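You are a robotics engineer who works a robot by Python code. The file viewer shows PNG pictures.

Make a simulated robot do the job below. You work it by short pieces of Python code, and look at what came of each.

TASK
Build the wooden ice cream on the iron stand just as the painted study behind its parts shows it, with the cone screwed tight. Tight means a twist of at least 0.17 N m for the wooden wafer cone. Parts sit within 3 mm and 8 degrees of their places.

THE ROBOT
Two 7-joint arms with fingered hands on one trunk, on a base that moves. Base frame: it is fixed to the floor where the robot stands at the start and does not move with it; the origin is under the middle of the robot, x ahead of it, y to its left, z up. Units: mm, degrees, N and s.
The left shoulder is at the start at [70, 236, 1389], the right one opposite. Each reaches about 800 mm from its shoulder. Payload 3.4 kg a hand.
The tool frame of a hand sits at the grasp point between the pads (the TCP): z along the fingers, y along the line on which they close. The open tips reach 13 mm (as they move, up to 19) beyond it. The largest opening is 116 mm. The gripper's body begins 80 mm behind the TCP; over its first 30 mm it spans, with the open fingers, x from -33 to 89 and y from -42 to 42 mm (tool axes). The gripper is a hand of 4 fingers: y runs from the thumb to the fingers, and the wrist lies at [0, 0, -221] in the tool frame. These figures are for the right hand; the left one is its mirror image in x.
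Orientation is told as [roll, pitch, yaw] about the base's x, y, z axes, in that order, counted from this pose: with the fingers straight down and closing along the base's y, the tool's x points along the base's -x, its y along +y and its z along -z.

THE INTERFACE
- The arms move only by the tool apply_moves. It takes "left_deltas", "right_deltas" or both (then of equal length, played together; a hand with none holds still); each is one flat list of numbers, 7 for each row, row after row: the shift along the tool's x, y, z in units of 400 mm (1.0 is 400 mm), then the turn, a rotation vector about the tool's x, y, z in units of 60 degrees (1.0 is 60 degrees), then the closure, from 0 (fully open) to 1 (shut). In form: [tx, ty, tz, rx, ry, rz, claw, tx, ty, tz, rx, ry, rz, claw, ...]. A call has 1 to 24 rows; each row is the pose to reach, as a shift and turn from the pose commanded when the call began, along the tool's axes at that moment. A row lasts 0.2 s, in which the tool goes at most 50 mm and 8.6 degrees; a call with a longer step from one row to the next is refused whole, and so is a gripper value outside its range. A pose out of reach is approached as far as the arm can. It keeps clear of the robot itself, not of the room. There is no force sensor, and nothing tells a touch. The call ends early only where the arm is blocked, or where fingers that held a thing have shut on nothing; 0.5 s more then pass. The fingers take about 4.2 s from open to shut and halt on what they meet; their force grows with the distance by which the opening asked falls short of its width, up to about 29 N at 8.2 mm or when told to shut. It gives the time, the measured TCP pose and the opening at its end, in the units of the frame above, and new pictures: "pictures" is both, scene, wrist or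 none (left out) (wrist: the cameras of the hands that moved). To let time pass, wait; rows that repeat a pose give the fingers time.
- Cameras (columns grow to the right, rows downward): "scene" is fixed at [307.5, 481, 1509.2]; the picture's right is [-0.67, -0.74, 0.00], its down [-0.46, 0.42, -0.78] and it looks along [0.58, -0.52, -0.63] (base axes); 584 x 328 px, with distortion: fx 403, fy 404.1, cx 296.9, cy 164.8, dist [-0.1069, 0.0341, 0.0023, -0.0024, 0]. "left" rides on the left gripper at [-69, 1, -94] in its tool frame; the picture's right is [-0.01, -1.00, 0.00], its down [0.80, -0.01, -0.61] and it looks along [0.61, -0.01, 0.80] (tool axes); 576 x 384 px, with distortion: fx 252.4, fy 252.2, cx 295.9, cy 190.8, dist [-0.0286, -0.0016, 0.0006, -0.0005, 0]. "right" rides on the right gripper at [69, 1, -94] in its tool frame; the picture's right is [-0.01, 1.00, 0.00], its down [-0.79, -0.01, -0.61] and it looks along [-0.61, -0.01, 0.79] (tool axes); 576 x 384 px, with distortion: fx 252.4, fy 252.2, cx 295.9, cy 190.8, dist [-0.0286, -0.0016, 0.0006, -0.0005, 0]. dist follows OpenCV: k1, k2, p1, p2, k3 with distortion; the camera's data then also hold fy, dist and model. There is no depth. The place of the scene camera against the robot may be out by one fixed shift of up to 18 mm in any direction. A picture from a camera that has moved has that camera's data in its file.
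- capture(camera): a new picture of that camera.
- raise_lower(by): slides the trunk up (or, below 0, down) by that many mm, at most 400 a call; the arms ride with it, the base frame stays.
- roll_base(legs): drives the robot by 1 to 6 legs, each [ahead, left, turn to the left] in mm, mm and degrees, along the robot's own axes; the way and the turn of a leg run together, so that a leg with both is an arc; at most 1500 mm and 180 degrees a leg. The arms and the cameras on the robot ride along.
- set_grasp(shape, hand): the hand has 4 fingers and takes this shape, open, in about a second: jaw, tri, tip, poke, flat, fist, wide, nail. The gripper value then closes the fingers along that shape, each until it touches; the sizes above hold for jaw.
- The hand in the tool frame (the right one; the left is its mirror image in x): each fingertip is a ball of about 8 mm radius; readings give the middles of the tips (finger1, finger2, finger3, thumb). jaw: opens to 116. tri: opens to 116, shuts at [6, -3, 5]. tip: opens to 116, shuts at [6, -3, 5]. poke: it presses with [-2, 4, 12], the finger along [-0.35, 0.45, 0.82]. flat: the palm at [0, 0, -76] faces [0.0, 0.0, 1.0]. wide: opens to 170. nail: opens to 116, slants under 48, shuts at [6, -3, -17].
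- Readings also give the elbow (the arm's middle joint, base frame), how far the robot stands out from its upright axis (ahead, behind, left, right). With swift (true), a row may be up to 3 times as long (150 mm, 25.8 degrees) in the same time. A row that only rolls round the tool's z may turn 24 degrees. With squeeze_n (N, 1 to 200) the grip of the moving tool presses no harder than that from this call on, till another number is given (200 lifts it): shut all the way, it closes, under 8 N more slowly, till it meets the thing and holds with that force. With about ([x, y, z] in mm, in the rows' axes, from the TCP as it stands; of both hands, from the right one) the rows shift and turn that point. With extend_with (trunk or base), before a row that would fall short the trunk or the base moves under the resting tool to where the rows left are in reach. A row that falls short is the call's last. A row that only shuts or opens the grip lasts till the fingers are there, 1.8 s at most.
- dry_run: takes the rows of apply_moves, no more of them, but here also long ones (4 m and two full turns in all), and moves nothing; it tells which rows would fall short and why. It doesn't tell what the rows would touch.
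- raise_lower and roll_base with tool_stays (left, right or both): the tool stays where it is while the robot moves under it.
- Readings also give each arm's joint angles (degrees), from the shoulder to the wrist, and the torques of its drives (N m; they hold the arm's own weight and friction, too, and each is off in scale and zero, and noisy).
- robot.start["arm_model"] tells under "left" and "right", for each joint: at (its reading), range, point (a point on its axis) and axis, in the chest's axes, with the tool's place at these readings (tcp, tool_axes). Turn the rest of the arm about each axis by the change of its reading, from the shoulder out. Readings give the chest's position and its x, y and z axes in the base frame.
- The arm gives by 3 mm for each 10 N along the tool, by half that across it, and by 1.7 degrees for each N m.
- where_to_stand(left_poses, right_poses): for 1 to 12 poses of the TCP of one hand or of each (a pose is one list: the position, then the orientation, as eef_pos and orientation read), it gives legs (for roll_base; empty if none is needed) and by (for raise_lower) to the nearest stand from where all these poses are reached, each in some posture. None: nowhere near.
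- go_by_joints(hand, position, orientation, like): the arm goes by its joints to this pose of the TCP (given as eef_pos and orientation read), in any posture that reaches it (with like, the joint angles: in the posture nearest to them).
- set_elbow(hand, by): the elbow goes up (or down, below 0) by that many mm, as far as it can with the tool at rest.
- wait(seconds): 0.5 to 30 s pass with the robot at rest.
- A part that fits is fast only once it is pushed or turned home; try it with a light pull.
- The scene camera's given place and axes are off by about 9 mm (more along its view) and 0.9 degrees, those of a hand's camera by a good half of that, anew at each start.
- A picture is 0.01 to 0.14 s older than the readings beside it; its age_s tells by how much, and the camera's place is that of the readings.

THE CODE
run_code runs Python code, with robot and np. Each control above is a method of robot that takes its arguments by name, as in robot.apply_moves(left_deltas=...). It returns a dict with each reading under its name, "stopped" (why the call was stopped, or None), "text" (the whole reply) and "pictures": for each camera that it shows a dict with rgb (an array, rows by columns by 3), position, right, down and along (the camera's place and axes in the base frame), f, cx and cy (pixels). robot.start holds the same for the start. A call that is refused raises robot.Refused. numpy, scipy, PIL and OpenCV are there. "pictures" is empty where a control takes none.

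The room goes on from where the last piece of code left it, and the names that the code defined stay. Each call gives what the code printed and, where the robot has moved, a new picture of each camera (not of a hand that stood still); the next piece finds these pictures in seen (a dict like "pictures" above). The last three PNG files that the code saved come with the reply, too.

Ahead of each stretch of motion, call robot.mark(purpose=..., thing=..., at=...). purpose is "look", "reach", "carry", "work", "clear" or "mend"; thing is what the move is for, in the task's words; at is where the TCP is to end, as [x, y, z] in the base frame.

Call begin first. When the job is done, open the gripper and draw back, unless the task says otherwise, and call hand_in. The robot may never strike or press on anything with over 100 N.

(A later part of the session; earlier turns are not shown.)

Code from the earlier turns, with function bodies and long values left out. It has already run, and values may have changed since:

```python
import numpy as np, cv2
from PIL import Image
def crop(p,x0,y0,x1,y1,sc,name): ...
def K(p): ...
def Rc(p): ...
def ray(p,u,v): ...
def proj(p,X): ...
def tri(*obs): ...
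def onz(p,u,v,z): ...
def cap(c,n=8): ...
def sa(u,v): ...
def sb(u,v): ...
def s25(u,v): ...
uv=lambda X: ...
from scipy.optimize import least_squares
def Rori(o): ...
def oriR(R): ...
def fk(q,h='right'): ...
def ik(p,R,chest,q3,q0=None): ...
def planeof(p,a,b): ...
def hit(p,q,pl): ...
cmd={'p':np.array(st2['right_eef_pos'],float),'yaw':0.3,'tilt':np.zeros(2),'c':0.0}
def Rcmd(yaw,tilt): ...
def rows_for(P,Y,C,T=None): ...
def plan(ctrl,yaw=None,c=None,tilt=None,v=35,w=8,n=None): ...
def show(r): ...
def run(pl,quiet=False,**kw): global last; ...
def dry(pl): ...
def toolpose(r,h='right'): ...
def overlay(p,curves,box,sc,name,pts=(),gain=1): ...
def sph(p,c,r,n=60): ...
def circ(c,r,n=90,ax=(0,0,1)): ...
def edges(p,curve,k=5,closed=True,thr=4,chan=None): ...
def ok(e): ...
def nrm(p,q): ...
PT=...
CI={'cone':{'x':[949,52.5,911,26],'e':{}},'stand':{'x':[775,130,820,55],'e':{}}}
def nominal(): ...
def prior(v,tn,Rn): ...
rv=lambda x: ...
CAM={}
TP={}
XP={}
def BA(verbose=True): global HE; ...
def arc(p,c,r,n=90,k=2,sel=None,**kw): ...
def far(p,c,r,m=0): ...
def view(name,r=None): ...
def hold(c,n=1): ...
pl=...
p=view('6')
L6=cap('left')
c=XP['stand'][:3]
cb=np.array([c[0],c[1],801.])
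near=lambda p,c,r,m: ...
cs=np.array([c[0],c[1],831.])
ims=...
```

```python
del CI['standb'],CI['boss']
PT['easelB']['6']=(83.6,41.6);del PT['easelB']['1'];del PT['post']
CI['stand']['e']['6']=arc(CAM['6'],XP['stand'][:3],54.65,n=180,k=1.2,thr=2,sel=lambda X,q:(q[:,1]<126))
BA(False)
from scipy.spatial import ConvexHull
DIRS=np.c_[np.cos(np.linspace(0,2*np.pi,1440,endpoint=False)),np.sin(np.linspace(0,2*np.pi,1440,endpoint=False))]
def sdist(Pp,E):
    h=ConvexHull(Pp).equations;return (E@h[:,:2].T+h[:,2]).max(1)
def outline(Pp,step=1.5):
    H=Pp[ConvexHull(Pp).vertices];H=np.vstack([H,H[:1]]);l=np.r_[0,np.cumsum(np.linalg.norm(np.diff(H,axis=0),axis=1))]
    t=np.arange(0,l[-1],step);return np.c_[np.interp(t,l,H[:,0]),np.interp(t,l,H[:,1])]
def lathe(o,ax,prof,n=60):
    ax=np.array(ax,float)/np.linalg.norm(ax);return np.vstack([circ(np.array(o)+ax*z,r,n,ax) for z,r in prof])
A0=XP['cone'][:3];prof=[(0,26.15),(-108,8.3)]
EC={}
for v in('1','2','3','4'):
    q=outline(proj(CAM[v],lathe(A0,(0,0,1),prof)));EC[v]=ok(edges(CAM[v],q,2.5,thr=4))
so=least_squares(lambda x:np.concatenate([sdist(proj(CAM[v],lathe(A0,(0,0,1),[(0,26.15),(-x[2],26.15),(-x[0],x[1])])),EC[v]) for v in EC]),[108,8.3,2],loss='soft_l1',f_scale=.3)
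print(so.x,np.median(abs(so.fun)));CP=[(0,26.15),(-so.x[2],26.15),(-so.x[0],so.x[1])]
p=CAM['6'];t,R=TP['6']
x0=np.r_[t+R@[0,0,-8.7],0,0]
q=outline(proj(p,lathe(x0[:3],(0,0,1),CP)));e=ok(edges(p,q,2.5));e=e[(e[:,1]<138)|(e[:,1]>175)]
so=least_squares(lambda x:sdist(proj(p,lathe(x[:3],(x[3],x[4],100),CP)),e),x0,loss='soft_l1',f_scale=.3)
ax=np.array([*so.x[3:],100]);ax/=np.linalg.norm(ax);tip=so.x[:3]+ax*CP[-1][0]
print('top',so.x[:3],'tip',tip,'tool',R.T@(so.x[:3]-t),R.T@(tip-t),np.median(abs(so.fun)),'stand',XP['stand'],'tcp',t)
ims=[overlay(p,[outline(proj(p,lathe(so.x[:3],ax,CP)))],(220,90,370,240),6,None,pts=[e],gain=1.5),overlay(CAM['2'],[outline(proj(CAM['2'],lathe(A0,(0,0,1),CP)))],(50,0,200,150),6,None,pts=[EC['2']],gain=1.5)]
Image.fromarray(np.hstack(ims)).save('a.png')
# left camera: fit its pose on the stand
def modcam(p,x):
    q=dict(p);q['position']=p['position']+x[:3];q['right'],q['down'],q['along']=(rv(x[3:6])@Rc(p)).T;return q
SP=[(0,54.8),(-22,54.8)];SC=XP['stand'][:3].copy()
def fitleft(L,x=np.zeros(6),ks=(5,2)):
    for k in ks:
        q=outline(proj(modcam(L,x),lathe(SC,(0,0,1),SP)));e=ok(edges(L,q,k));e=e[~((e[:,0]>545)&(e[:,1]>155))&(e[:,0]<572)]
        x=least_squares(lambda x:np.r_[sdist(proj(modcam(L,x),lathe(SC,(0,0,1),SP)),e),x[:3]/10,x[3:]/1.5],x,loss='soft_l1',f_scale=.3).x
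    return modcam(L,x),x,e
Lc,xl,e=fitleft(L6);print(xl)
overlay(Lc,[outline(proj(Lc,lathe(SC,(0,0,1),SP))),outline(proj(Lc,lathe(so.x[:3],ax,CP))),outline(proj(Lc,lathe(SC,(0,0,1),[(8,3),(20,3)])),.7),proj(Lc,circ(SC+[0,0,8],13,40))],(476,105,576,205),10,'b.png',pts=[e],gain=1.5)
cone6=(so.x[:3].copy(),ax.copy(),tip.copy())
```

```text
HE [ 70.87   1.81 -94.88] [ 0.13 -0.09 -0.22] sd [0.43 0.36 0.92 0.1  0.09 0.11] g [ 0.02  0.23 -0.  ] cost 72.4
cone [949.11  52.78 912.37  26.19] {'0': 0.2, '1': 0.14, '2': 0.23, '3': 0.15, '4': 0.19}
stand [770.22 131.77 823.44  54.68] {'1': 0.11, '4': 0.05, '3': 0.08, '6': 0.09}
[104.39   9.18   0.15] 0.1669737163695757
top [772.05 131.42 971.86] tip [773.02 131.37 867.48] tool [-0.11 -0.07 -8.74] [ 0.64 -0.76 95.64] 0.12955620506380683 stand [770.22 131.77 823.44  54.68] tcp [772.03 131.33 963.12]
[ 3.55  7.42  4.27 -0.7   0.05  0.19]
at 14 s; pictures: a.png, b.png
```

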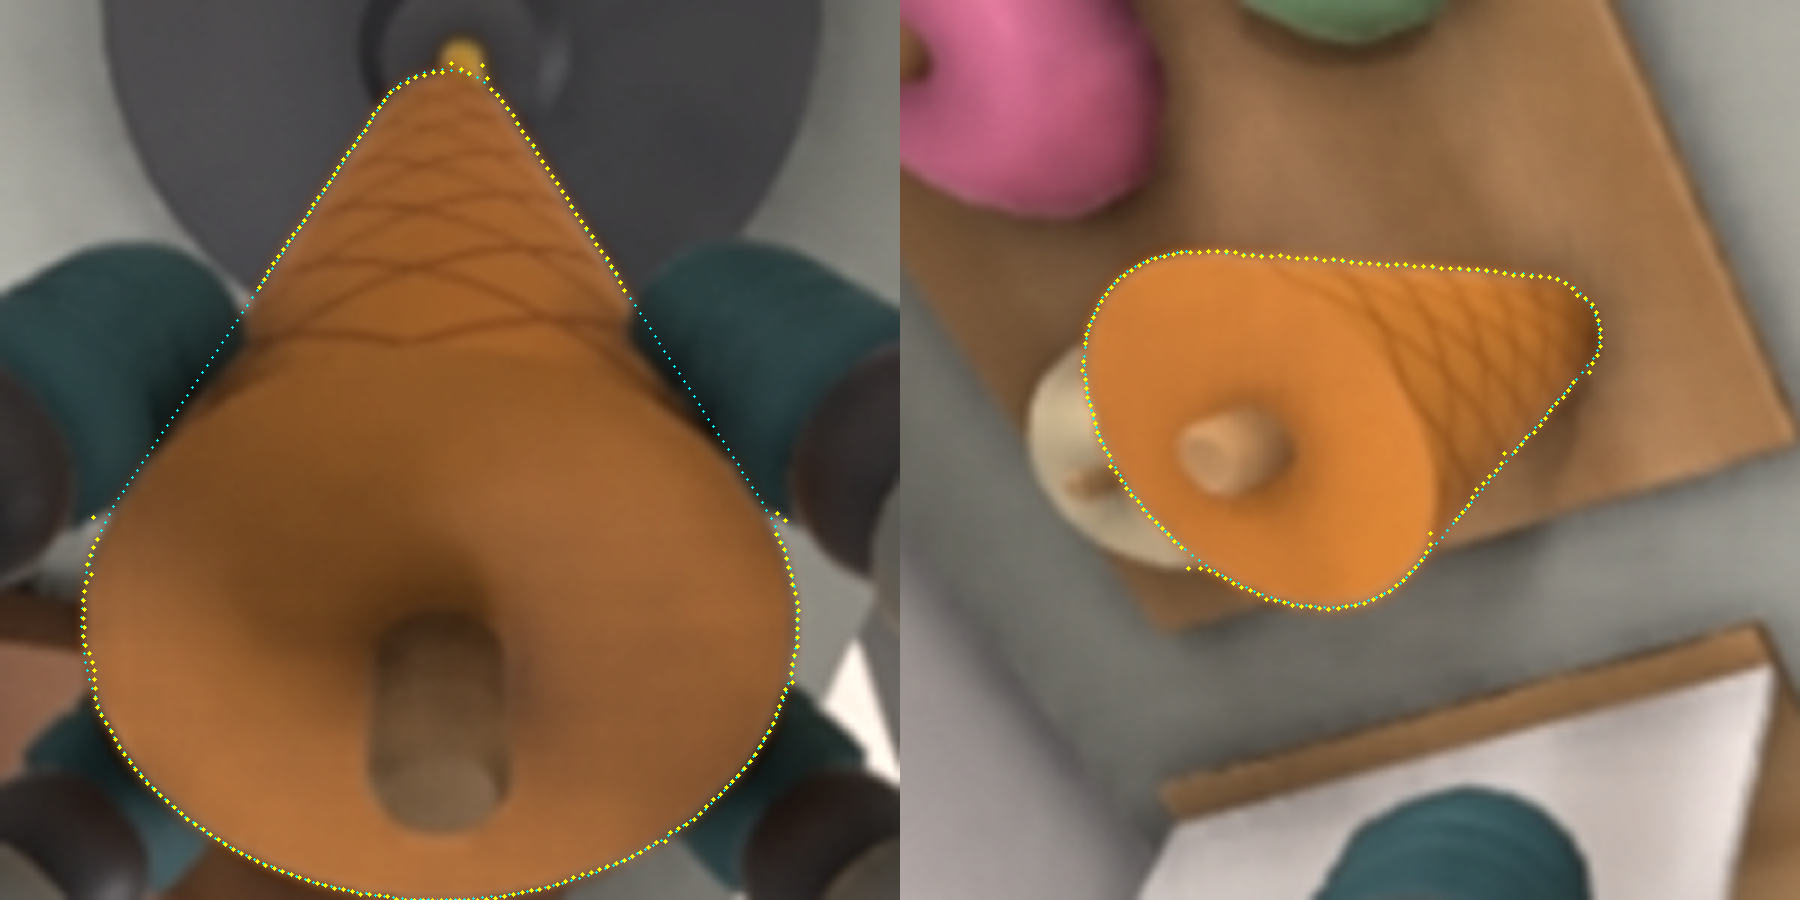

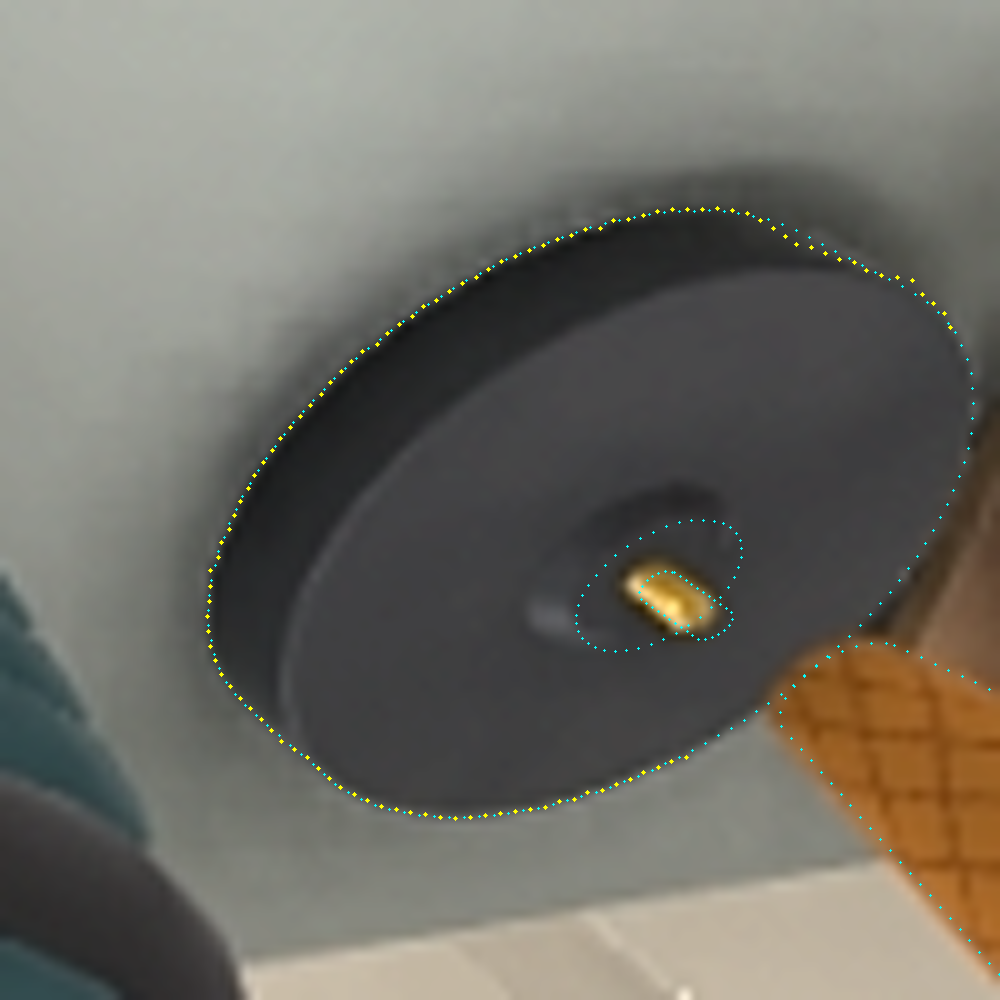

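```python
def fitcone(v,x0=None,img=True):
    p=CAM[v];t,R=TP[v]
    x=np.r_[t+R@[0,0,-8.7],0,0] if x0 is None else x0
    for k in(4,2):
        q=outline(proj(p,lathe(x[:3],(x[3],x[4],100),CP)));e=ok(edges(p,q,k));e=e[(e[:,1]<136)|(e[:,1]>177)]
        so=least_squares(lambda x:sdist(proj(p,lathe(x[:3],(x[3],x[4],100),CP)),e),x,loss='soft_l1',f_scale=.3);x=so.x
    ax=np.array([*x[3:],100]);ax/=np.linalg.norm(ax);tip=x[:3]+ax*CP[-1][0]
    print(' cone top',x[:3],'tip',tip,'in tool',R.T@(x[:3]-t),R.T@(tip-t),'res',round(np.median(abs(so.fun)),2))
    return x[:3],ax,tip
def fitcirc(p,c,r,sel=None,ks=(3,1.2),thr=2,n=180):
    c=np.array(c,float)
    for k in ks:
        e=arc(p,c,r,n=n,k=k,thr=thr,sel=sel);d=nrm(p,e)@Rc(p).T;t=p['position']
        def f(X):
            lam=(X[2]-t[2])/d[:,2];return (np.linalg.norm((t+d*lam[:,None])[:,:2]-X[:2],axis=1)-r)*252/lam
        so=least_squares(f,c,loss='cauchy',f_scale=.25);c=so.x
    return c,e,np.median(abs(so.fun))
def check(v):
    p=view(v);A,ax,tip=fitcone(v)
    c,e,res=fitcirc(p,SC,54.68,sel=lambda X,q:q[:,1]<126);print(' stand',c,round(res,2),'tip-stand',tip-c,'top-stand',A-c)
    CI['stand']['e'][v]=e
    L=cap('left',4);Lc,x,e2=fitleft(L,xl,(3,2));LV[v]=Lc
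    d=SC-c
    a=overlay(p,[outline(proj(p,lathe(A,ax,CP)),3),proj(p,circ(c,54.68))],(180,20,405,245),4,None,gain=1.6)
    b=overlay(Lc,[outline(proj(Lc,lathe(A+d,ax,CP)),2)],(501,125,576,200),12,None,gain=1.5)
    Image.fromarray(np.hstack([a,b])).save('a.png')
    return A-c,tip-c
LV={}
r=run(plan([cmd['p']+[-2.5,.4,-6],cmd['p']+[-2.5,.4,-22]],n=3))
check('7')
```

```text
t 15.1 stopped None | pos [768.4, 132.1, 939.8] [0.0, -0.2, 114.8] cmd [767.5 131.  941. ] 115.0 w 30.2
  q [10.1, 53.2, -50.1, 122.7, 40.1, -84.4, -149.2] tau [7.13, 4.48, 2.7, 2.32, 0.19, 0.08, 0.06] elbow v -236 chest [461.0, 334.1, 1389.0]
  tips [[19.3, 20.2, 4.1], [-19.5, 22.2, 4.0], [-18.6, -21.7, 4.7], [19.5, -22.2, 4.3]]
  NOTE ["right joints allow a turn about the tool's z of: [250.0, -30.0]"]
view 7 [767.94 132.36 939.63] [  0.04  -0.21 114.79] minus cmd [ 0.44  1.36 -1.37]
 cone top [768.03 132.4  948.41] tip [768.65 132.52 844.03] in tool [-0.04 -0.09 -8.79] [ 0.5  -0.78 95.6 ] res 0.11
 stand [770.45 132.12 822.28] 0.09 tip-stand [-1.8   0.4  21.75] top-stand [ -2.42   0.29 126.14]
at 15 s; pictures: scene, right, a.png
```

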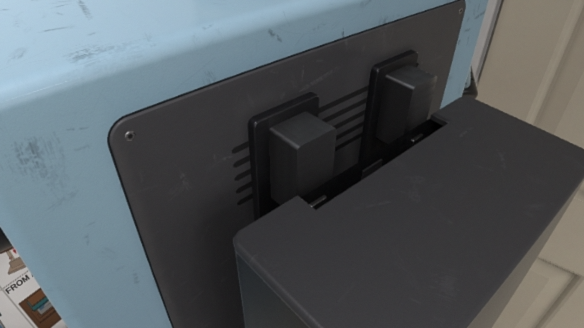

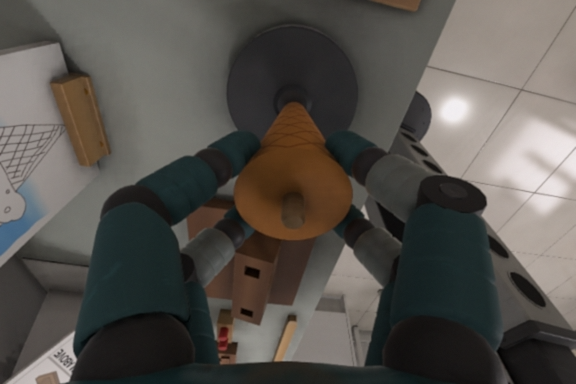

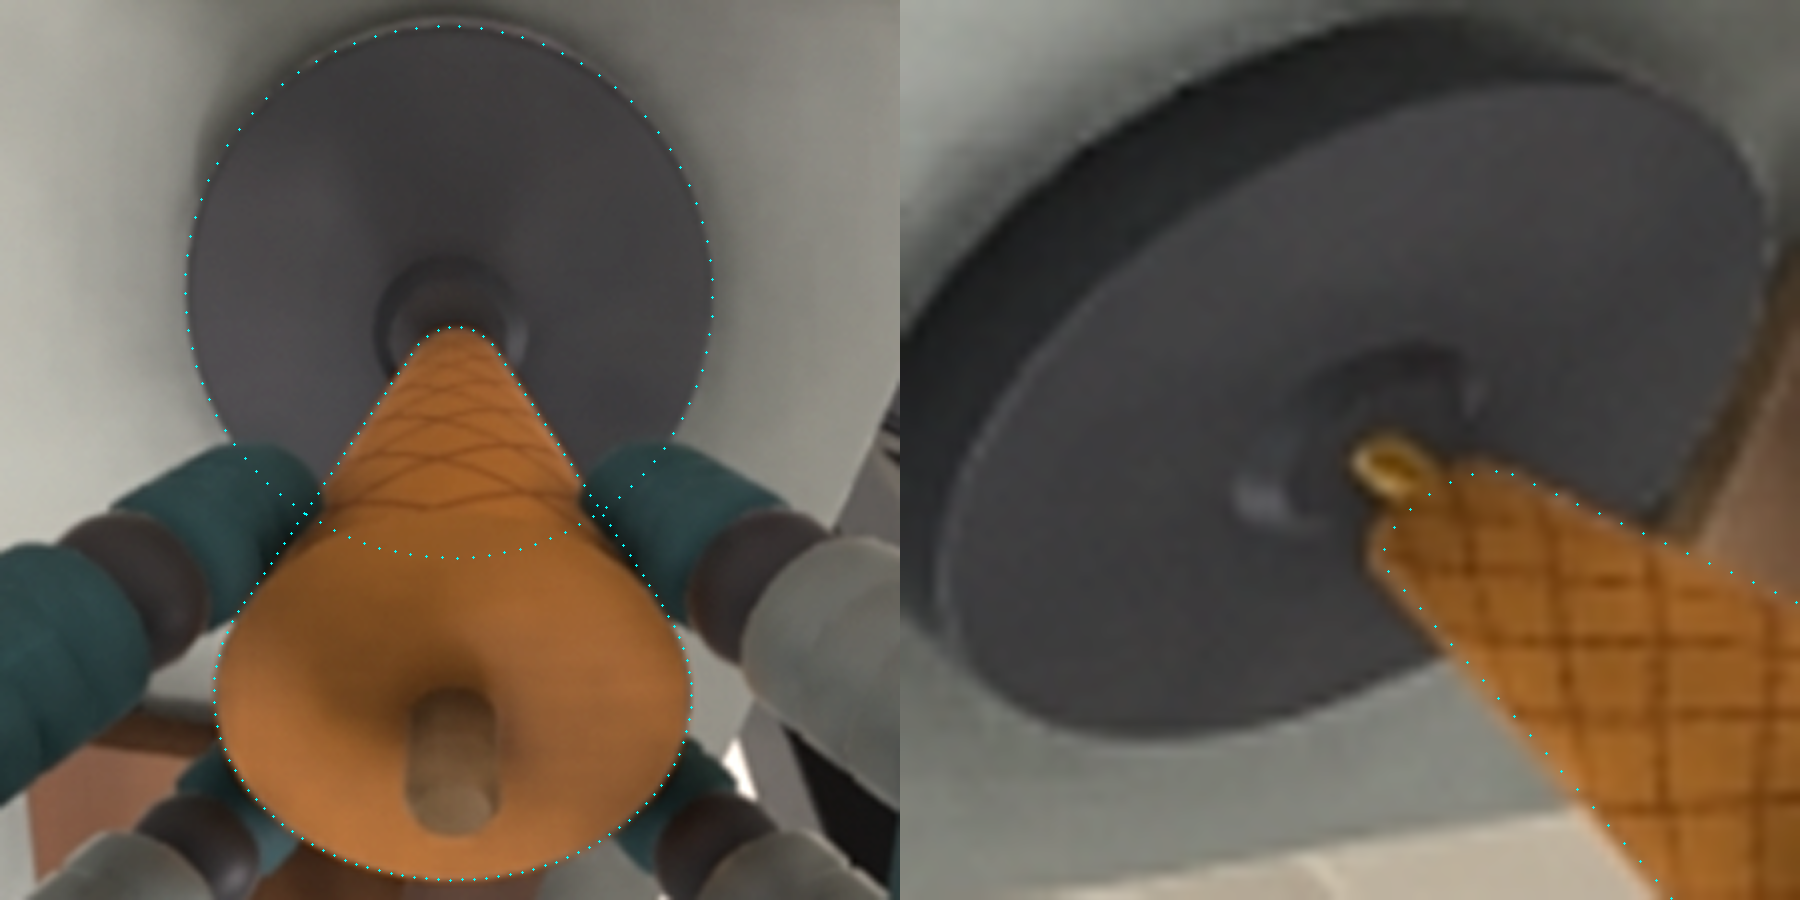

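```python
def steps(ds,c=None,yaws=None):
    n=len(ds);return ([cmd['p']+np.array(d,float) for d in ds],[cmd['yaw']]*n if yaws is None else [cmd['yaw']+y for y in yaws],[cmd['c'] if c is None else c]*n,None)
r=run(steps([[2,-.8,-.3],[2,-.8,-2],[2,-.8,-5]]))
check('8')
```

```text
t 16.0 stopped None | pos [770.7, 130.6, 937.3] [0.0, -0.2, 114.8] cmd [769.5 130.2 936. ] 115.0 w 30.2
  q [10.3, 52.8, -50.3, 121.7, 40.1, -84.0, -149.7] tau [8.27, 3.06, 2.69, 2.0, 0.15, 0.13, 0.01] elbow v -237 chest [461.0, 334.1, 1389.0]
  tips [[19.3, 20.2, 4.1], [-19.5, 22.2, 4.0], [-18.6, -21.7, 4.7], [19.5, -22.2, 4.3]]
  NOTE ["right joints allow a turn about the tool's z of: [250.0, -30.0]"]
view 8 [770.62 131.18 937.03] [ -0.01  -0.24 114.81] minus cmd [1.12 0.98 1.03]
 cone top [770.73 131.2  945.84] tip [771.25 131.42 841.45] in tool [-0.01 -0.11 -8.8 ] [ 0.45 -0.66 95.58] res 0.1
 stand [770.52 131.56 823.24] 0.09 tip-stand [ 0.74 -0.14 18.22] top-stand [  0.21  -0.36 122.6 ]
at 16 s; pictures: scene, right, a.png
```

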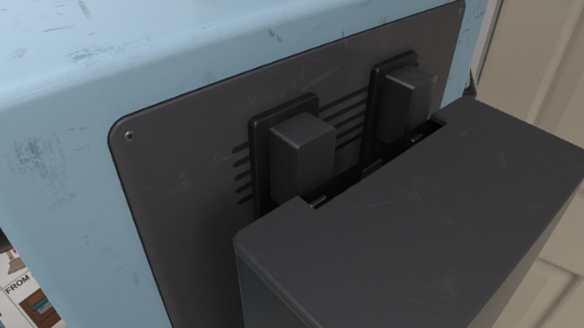

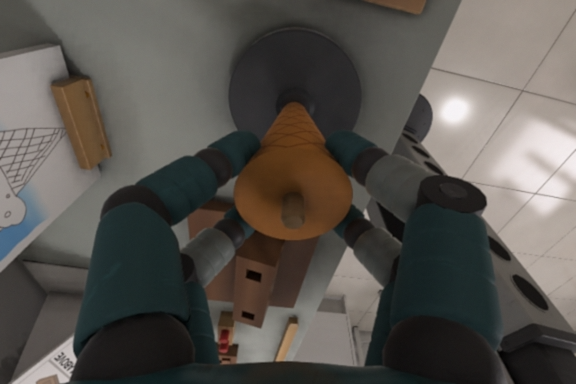

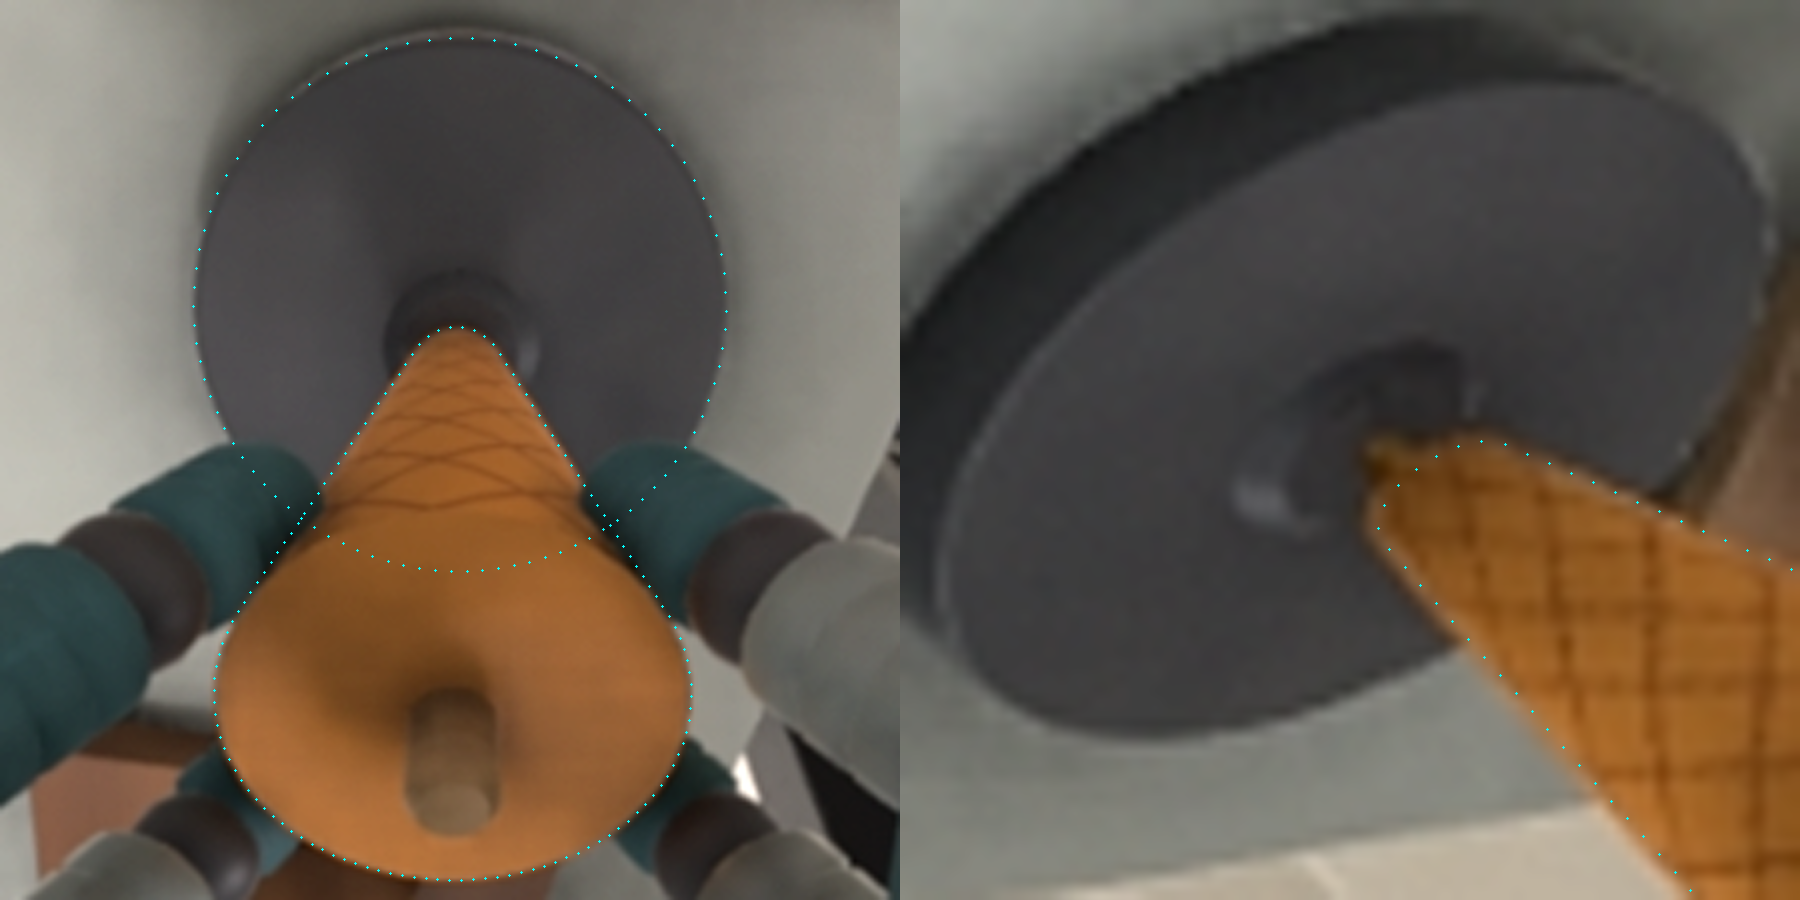

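```python
r=run(steps([[-.2,0,-2],[-.3,0,-4]]))
check('9')
```

```text
t 16.8 stopped None | pos [769.4, 131.0, 932.7] [0.0, -0.2, 114.8] cmd [769.2 130.2 932. ] 115.0 w 30.2
  q [10.1, 52.6, -50.5, 121.1, 39.7, -83.4, -149.8] tau [7.22, 3.16, 2.71, 1.82, 0.13, 0.05, 0.04] elbow v -238 chest [461.0, 334.1, 1389.0]
  tips [[19.3, 20.2, 4.1], [-19.5, 22.2, 4.0], [-18.6, -21.7, 4.7], [19.5, -22.2, 4.3]]
  NOTE ["right joints allow a turn about the tool's z of: [250.0, -30.0]"]
view 9 [769.47 130.84 932.78] [ -0.01  -0.18 114.83] minus cmd [0.27 0.64 0.78]
 cone top [769.56 130.88 941.59] tip [770.28 130.97 837.2 ] in tool [-0.03 -0.1  -8.8 ] [ 0.51 -0.79 95.58] res 0.11
 stand [769.8  131.66 823.08] 0.09 tip-stand [ 0.48 -0.69 14.12] top-stand [ -0.24  -0.78 118.5 ]
at 17 s; pictures: scene, right, a.png
```

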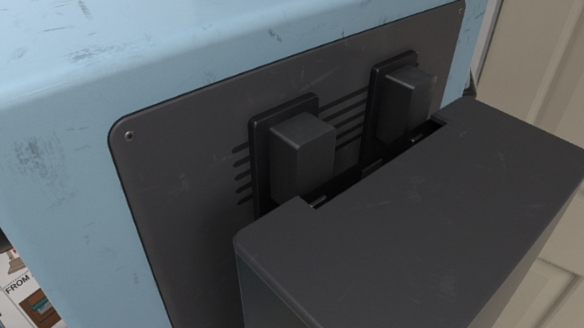

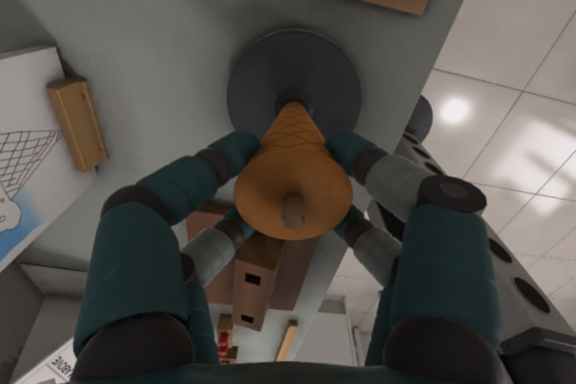

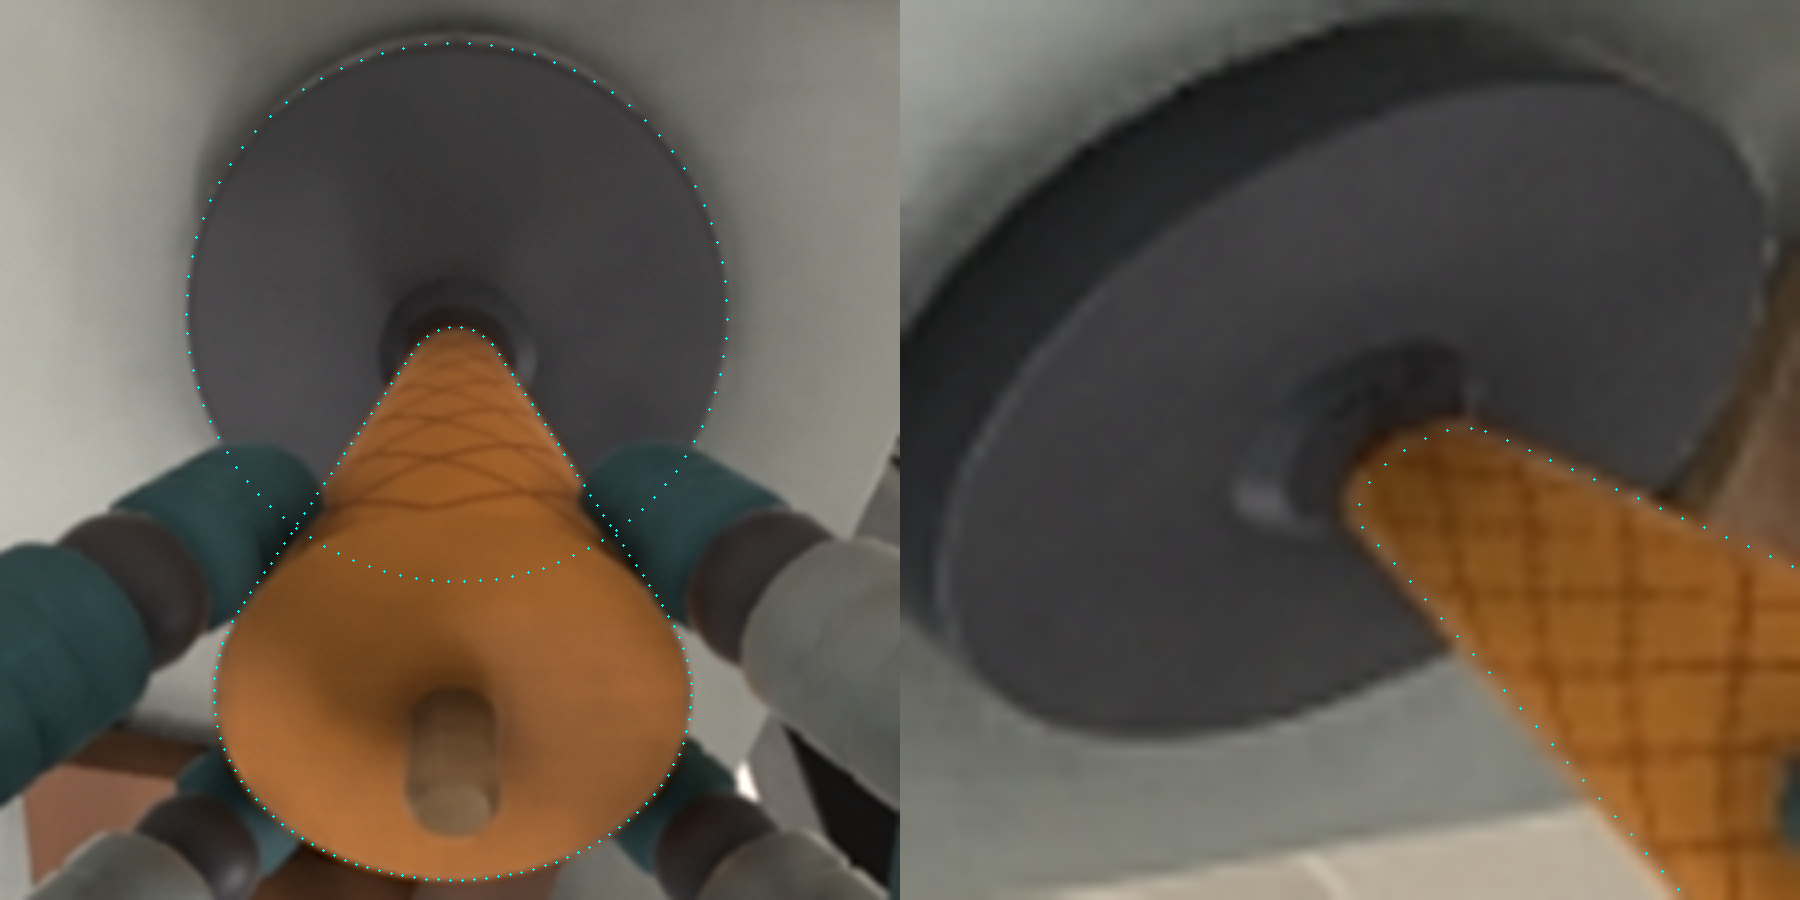

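```python
r=run(steps([[0,.3,-2],[0,.4,-3.5]]))
check('10')
```

```text
t 17.8 stopped None | pos [771.2, 130.7, 930.8] [0.0, -0.2, 114.8] cmd [769.2 130.6 928.5] 115.0 w 30.2
  q [10.2, 52.3, -50.8, 120.5, 39.4, -83.2, -149.9] tau [7.87, 2.47, 2.48, 2.2, 0.26, 0.09, 0.07] elbow v -234 chest [461.0, 334.0, 1389.1]
  tips [[19.3, 20.2, 4.1], [-19.5, 22.2, 4.0], [-18.6, -21.7, 4.7], [19.5, -22.2, 4.3]]
  NOTE ["right joints allow a turn about the tool's z of: [250.0, -30.0]"]
view 10 [770.32 131.34 930.38] [  0.02  -0.26 114.8 ] minus cmd [1.12 0.74 1.88]
 cone top [770.5  131.52 939.2 ] tip [770.59 131.39 834.82] in tool [-0.13 -0.24 -8.82] [ 0.5  -0.3  95.56] res 0.11
 stand [770.49 131.76 823.54] 0.09 tip-stand [ 0.1  -0.36 11.27] top-stand [  0.01  -0.24 115.66]
at 18 s; pictures: scene, a.png
```

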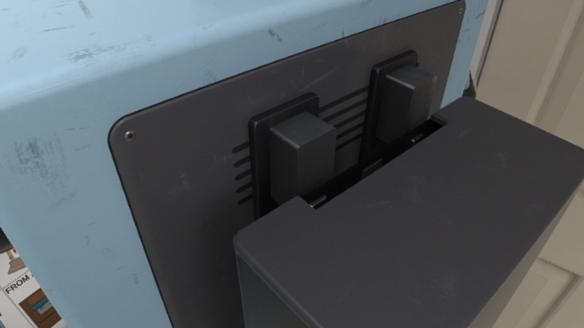

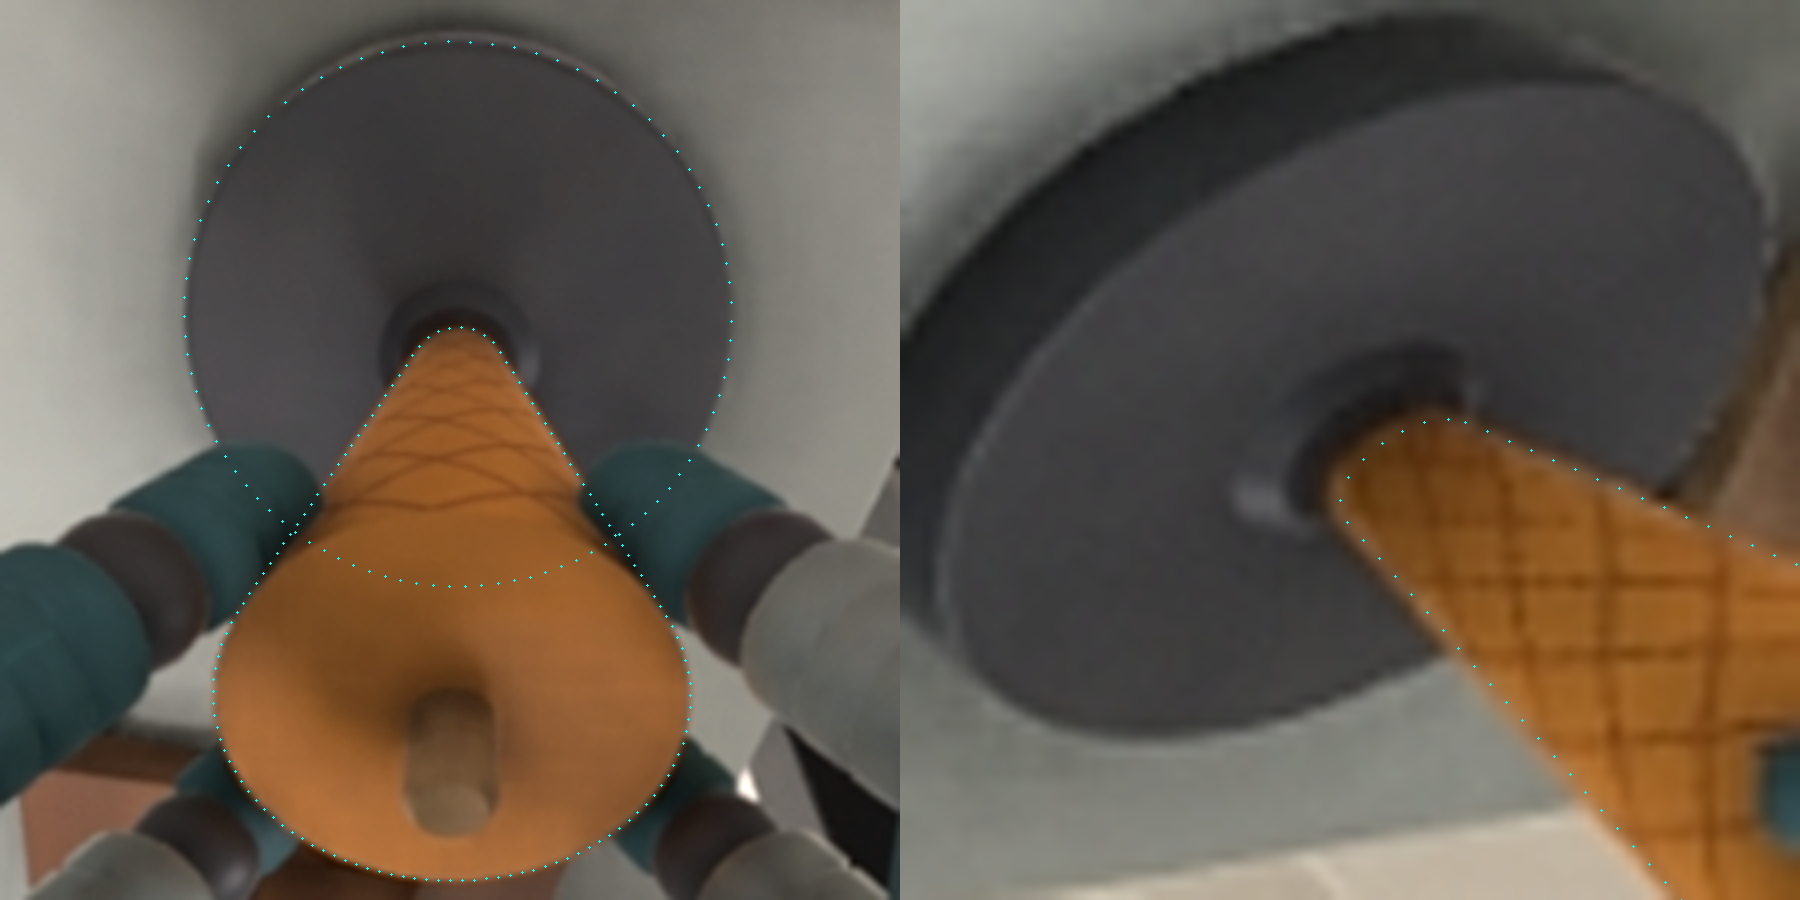

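```python
robot.mark(purpose="work",thing="wooden wafer cone",at=[770,131.5,927])
def screw(deg,dz,n,dxy=(0,0),**kw):
    e=np.arange(1,n+1)/n
    return run(steps([[dxy[0]*x,dxy[1]*x,-dz*x] for x in e],yaws=list(-deg*e)),**kw)
r=screw(90,0.8,5,(0.2,0.2))
check('11')
```

```text
t 19.7 stopped None | pos [769.9, 131.4, 929.6] [-0.1, 0.0, 24.7] cmd [769.4 130.8 927.7] 25.0 w 30.4
  q [-5.7, 39.3, -31.3, 120.6, 29.0, -92.1, -72.5] tau [4.34, 2.53, 1.42, 1.97, 0.25, 0.11, 0.14] elbow v -183 chest [462.1, 334.6, 1388.9]
  tips [[19.3, 20.2, 4.1], [-19.5, 22.2, 4.0], [-19.5, -21.8, 3.4], [19.5, -22.2, 4.3]]
  NOTE ["right joints allow a turn about the tool's z of: [160.0, -120.0]"]
view 11 [769.6  131.05 929.76] [-0.1   0.   24.66] minus cmd [0.2  0.25 2.06]
 cone top [769.94 130.93 938.61] tip [769.83 130.7  834.22] in tool [-0.26 -0.27 -8.85] [-0.07 -0.25 95.53] res 0.12
 stand [770.2  130.78 823.36] 0.11 tip-stand [-0.37 -0.08 10.86] top-stand [ -0.26   0.15 115.25]
at 20 s; pictures: scene, right, a.png
```

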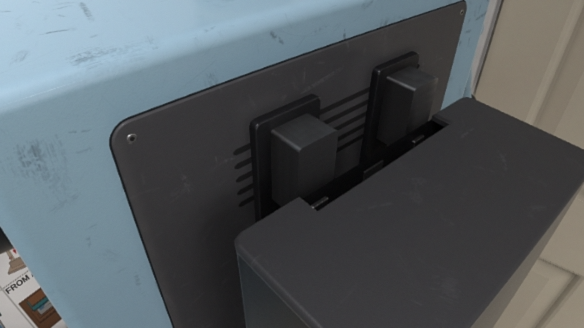

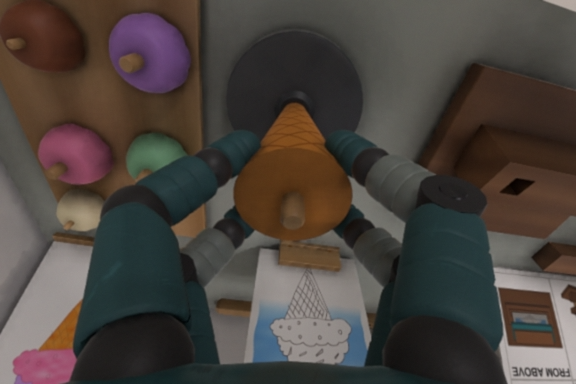

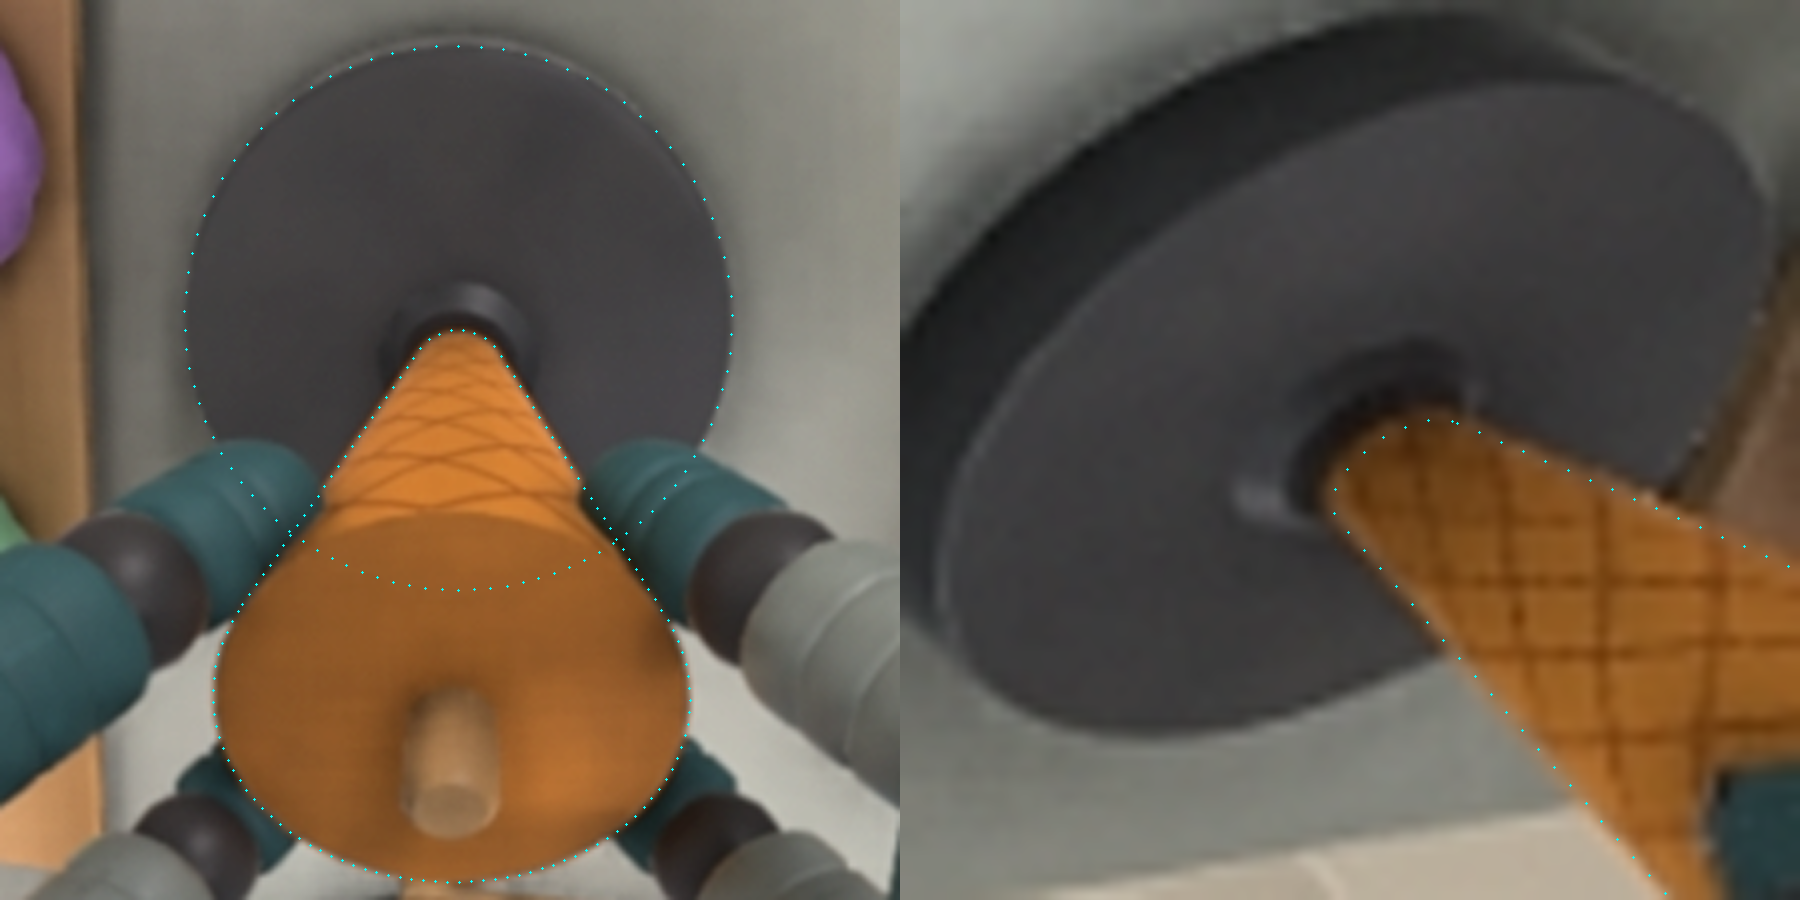

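```python
r=screw(78,0.4,4,(0.3,0.1))
check('12')
if r['right_joint torques'][6]<0.24:
    r=screw(72,0.4,4)
    check('13')
```

```text
t 21.1 stopped None | pos [770.4, 131.7, 929.4] [0.2, -0.2, -52.9] cmd [769.7 130.9 927.3] -53.0 w 30.4
  q [-16.2, 18.2, -15.3, 120.6, 12.5, -99.2, -14.5] tau [2.61, 0.18, 0.78, 1.91, 0.24, -0.07, 0.1] elbow v -92 chest [462.2, 335.0, 1389.3]
  tips [[19.3, 20.2, 4.1], [-19.5, 22.2, 4.0], [-19.5, -21.8, 3.4], [19.5, -22.2, 4.3]]
  NOTE ["right joints allow a turn about the tool's z of: [80.0, -200.0]"]
view 12 [770.39 130.96 929.65] [  0.14  -0.19 -52.88] minus cmd [0.69 0.06 2.35]
 cone top [770.3  130.77 938.7 ] tip [770.28 130.84 834.32] in tool [-0.13 -0.17 -9.05] [ 0.29 -0.4  95.33] res 0.16
 stand [770.54 130.66 823.4 ] 0.11 tip-stand [-0.26  0.18 10.92] top-stand [ -0.24   0.11 115.3 ]
t 22.6 stopped None | pos [771.2, 131.3, 929.5] [-0.1, 0.0, -125.3] cmd [769.7 130.9 926.9] -125.0 w 30.4
  q [-19.8, -5.4, -3.3, 120.3, -6.4, -100.6, 35.5] tau [2.07, -3.03, -0.94, 2.22, 0.39, -0.08, 0.08] elbow v 13 chest [462.2, 335.1, 1389.3]
  tips [[19.3, 20.2, 4.1], [-19.5, 22.2, 4.0], [-19.5, -21.8, 3.4], [19.5, -22.2, 4.3]]
  NOTE ["right joints allow a turn about the tool's z of: [10.0, -270.0]"]
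view 13 [770.93 131.35 929.06] [  -0.06    0.02 -125.21] minus cmd [1.23 0.45 2.16]
 cone top [770.72 131.27 937.97] tip [770.91 131.49 833.58] in tool [-0.19 -0.13 -8.91] [ 0.07  0.   95.48] res 0.09
 stand [770.76 131.32 823.05] 0.09 tip-stand [ 0.15  0.17 10.53] top-stand [ -0.05  -0.05 114.91]
at 23 s; pictures: scene, right, a.png
```

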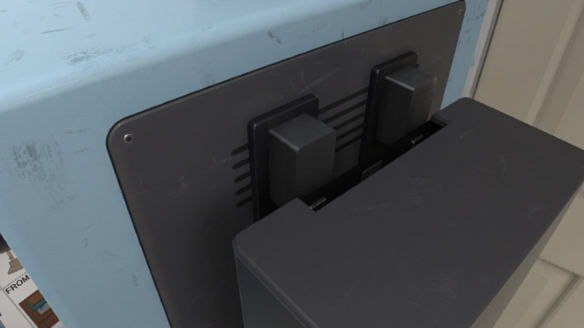

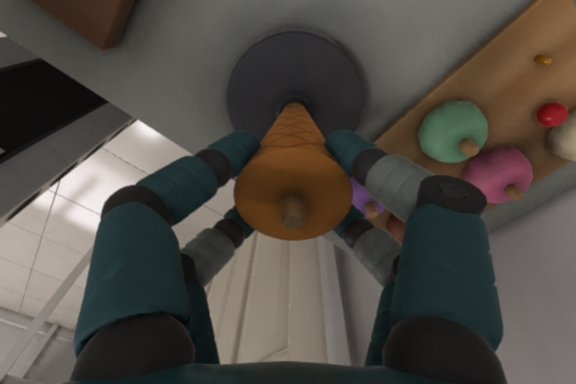

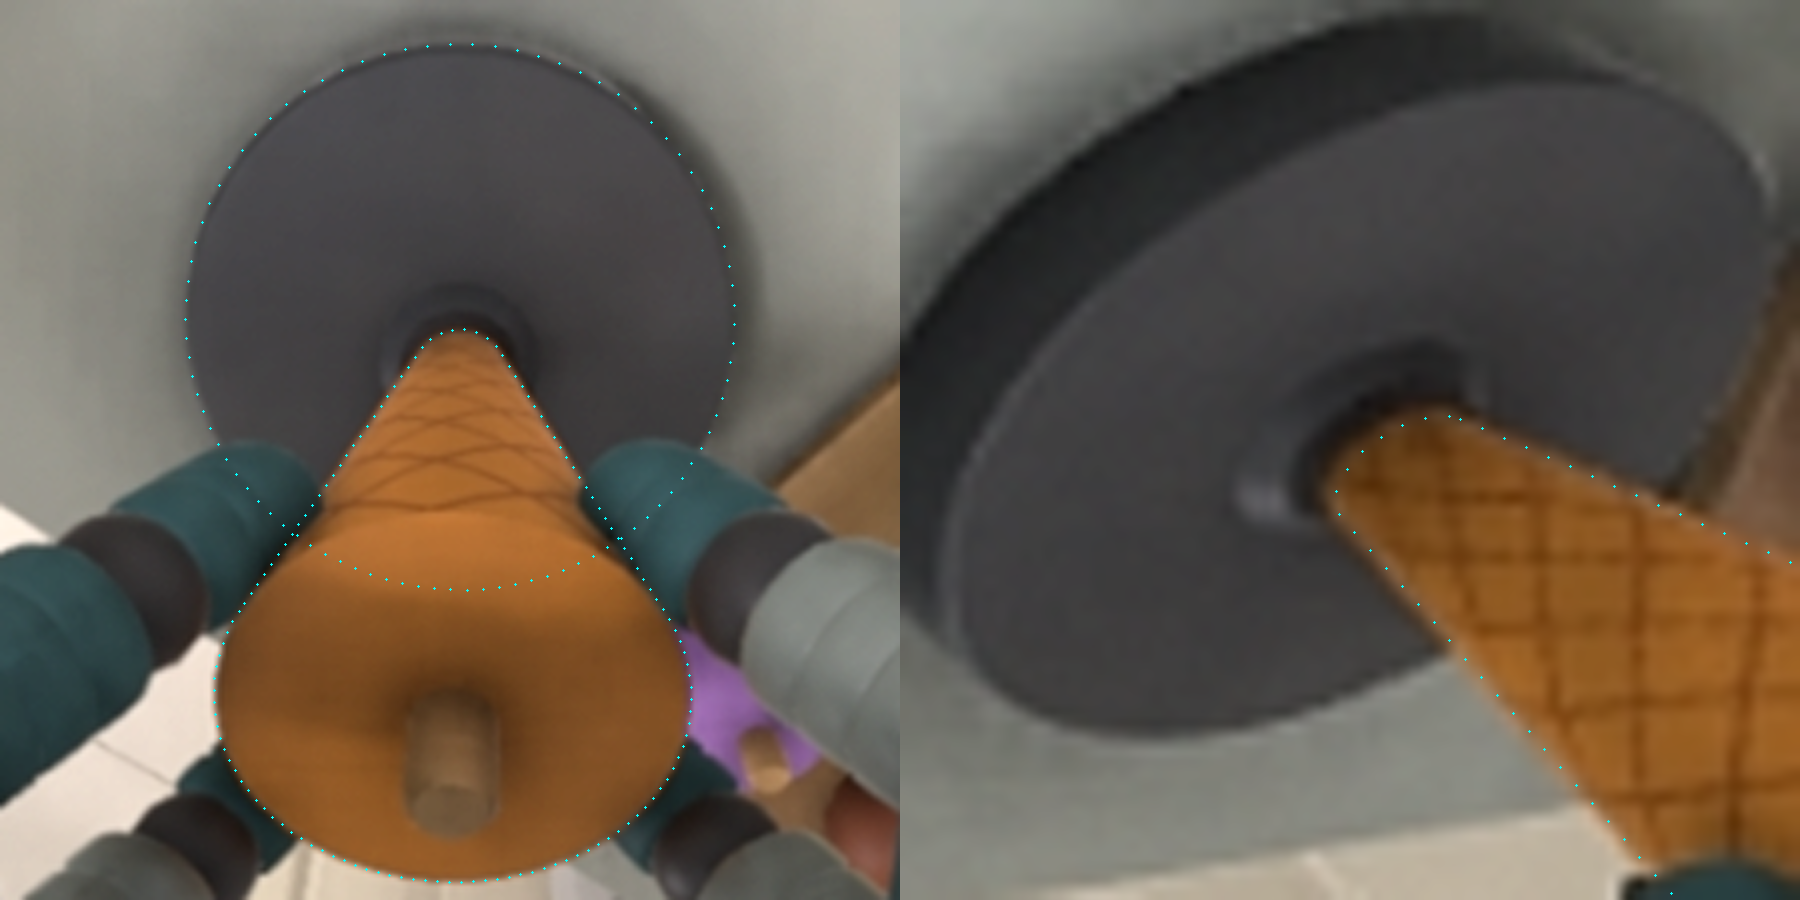

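```python
e=np.arange(1,8)/7
dry(steps([[0,0,0]]*7,yaws=list(-140*e)))
e=np.arange(1,13)/12
dry(steps([[0,0,0]]*12,yaws=list(270*e)))
```

```text
every row is in reach
right fingertips at the last pose, as now bent (base frame): [[751.0, 111.0, 923.0], [747.0, 148.0, 923.0], [791.0, 152.0, 923.0], [794.0, 114.0, 923.0]]
every row is in reach
right fingertips at the last pose, as now bent (base frame): [[774.0, 103.0, 923.0], [742.0, 124.0, 923.0], [768.0, 160.0, 923.0], [799.0, 138.0, 923.0]]
at 23 s; pictures: scene
```

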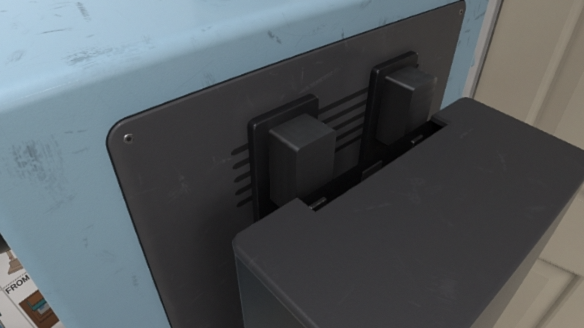

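```python
r=screw(60,0.1,3,(0.1,0.1))
check('14');print(r['right_elbow'])
```

```text
t 23.8 stopped None | pos [771.1, 131.0, 929.3] [0.2, -0.1, 174.9] cmd [769.8 131.  926.8] -185.0 w 30.4
  q [-19.9, -9.8, -1.2, 120.2, -9.9, -100.0, 91.3] tau [2.21, -4.46, -0.73, 2.02, 0.49, 0.02, 0.08] elbow v 34 chest [462.1, 334.9, 1388.5]
  tips [[19.3, 20.2, 4.1], [-19.5, 22.2, 4.0], [-19.5, -21.8, 3.4], [19.5, -22.2, 4.3]]
  NOTE ["right joints allow a turn about the tool's z of: [0.0, -330.0]"]
view 14 [770.86 131.41 928.67] [  0.14  -0.09 174.92] minus cmd [1.06 0.41 1.87]
 cone top [770.76 131.59 937.56] tip [770.81 131.27 833.17] in tool [-0.13 -0.15 -8.89] [ 0.11 -0.09 95.49] res 0.11
 stand [770.54 131.36 822.99] 0.1 tip-stand [ 0.27 -0.09 10.18] top-stand [  0.22   0.23 114.56]
[467.9, 146.3, 1124.7]
at 24 s; pictures: scene, right, a.png
```

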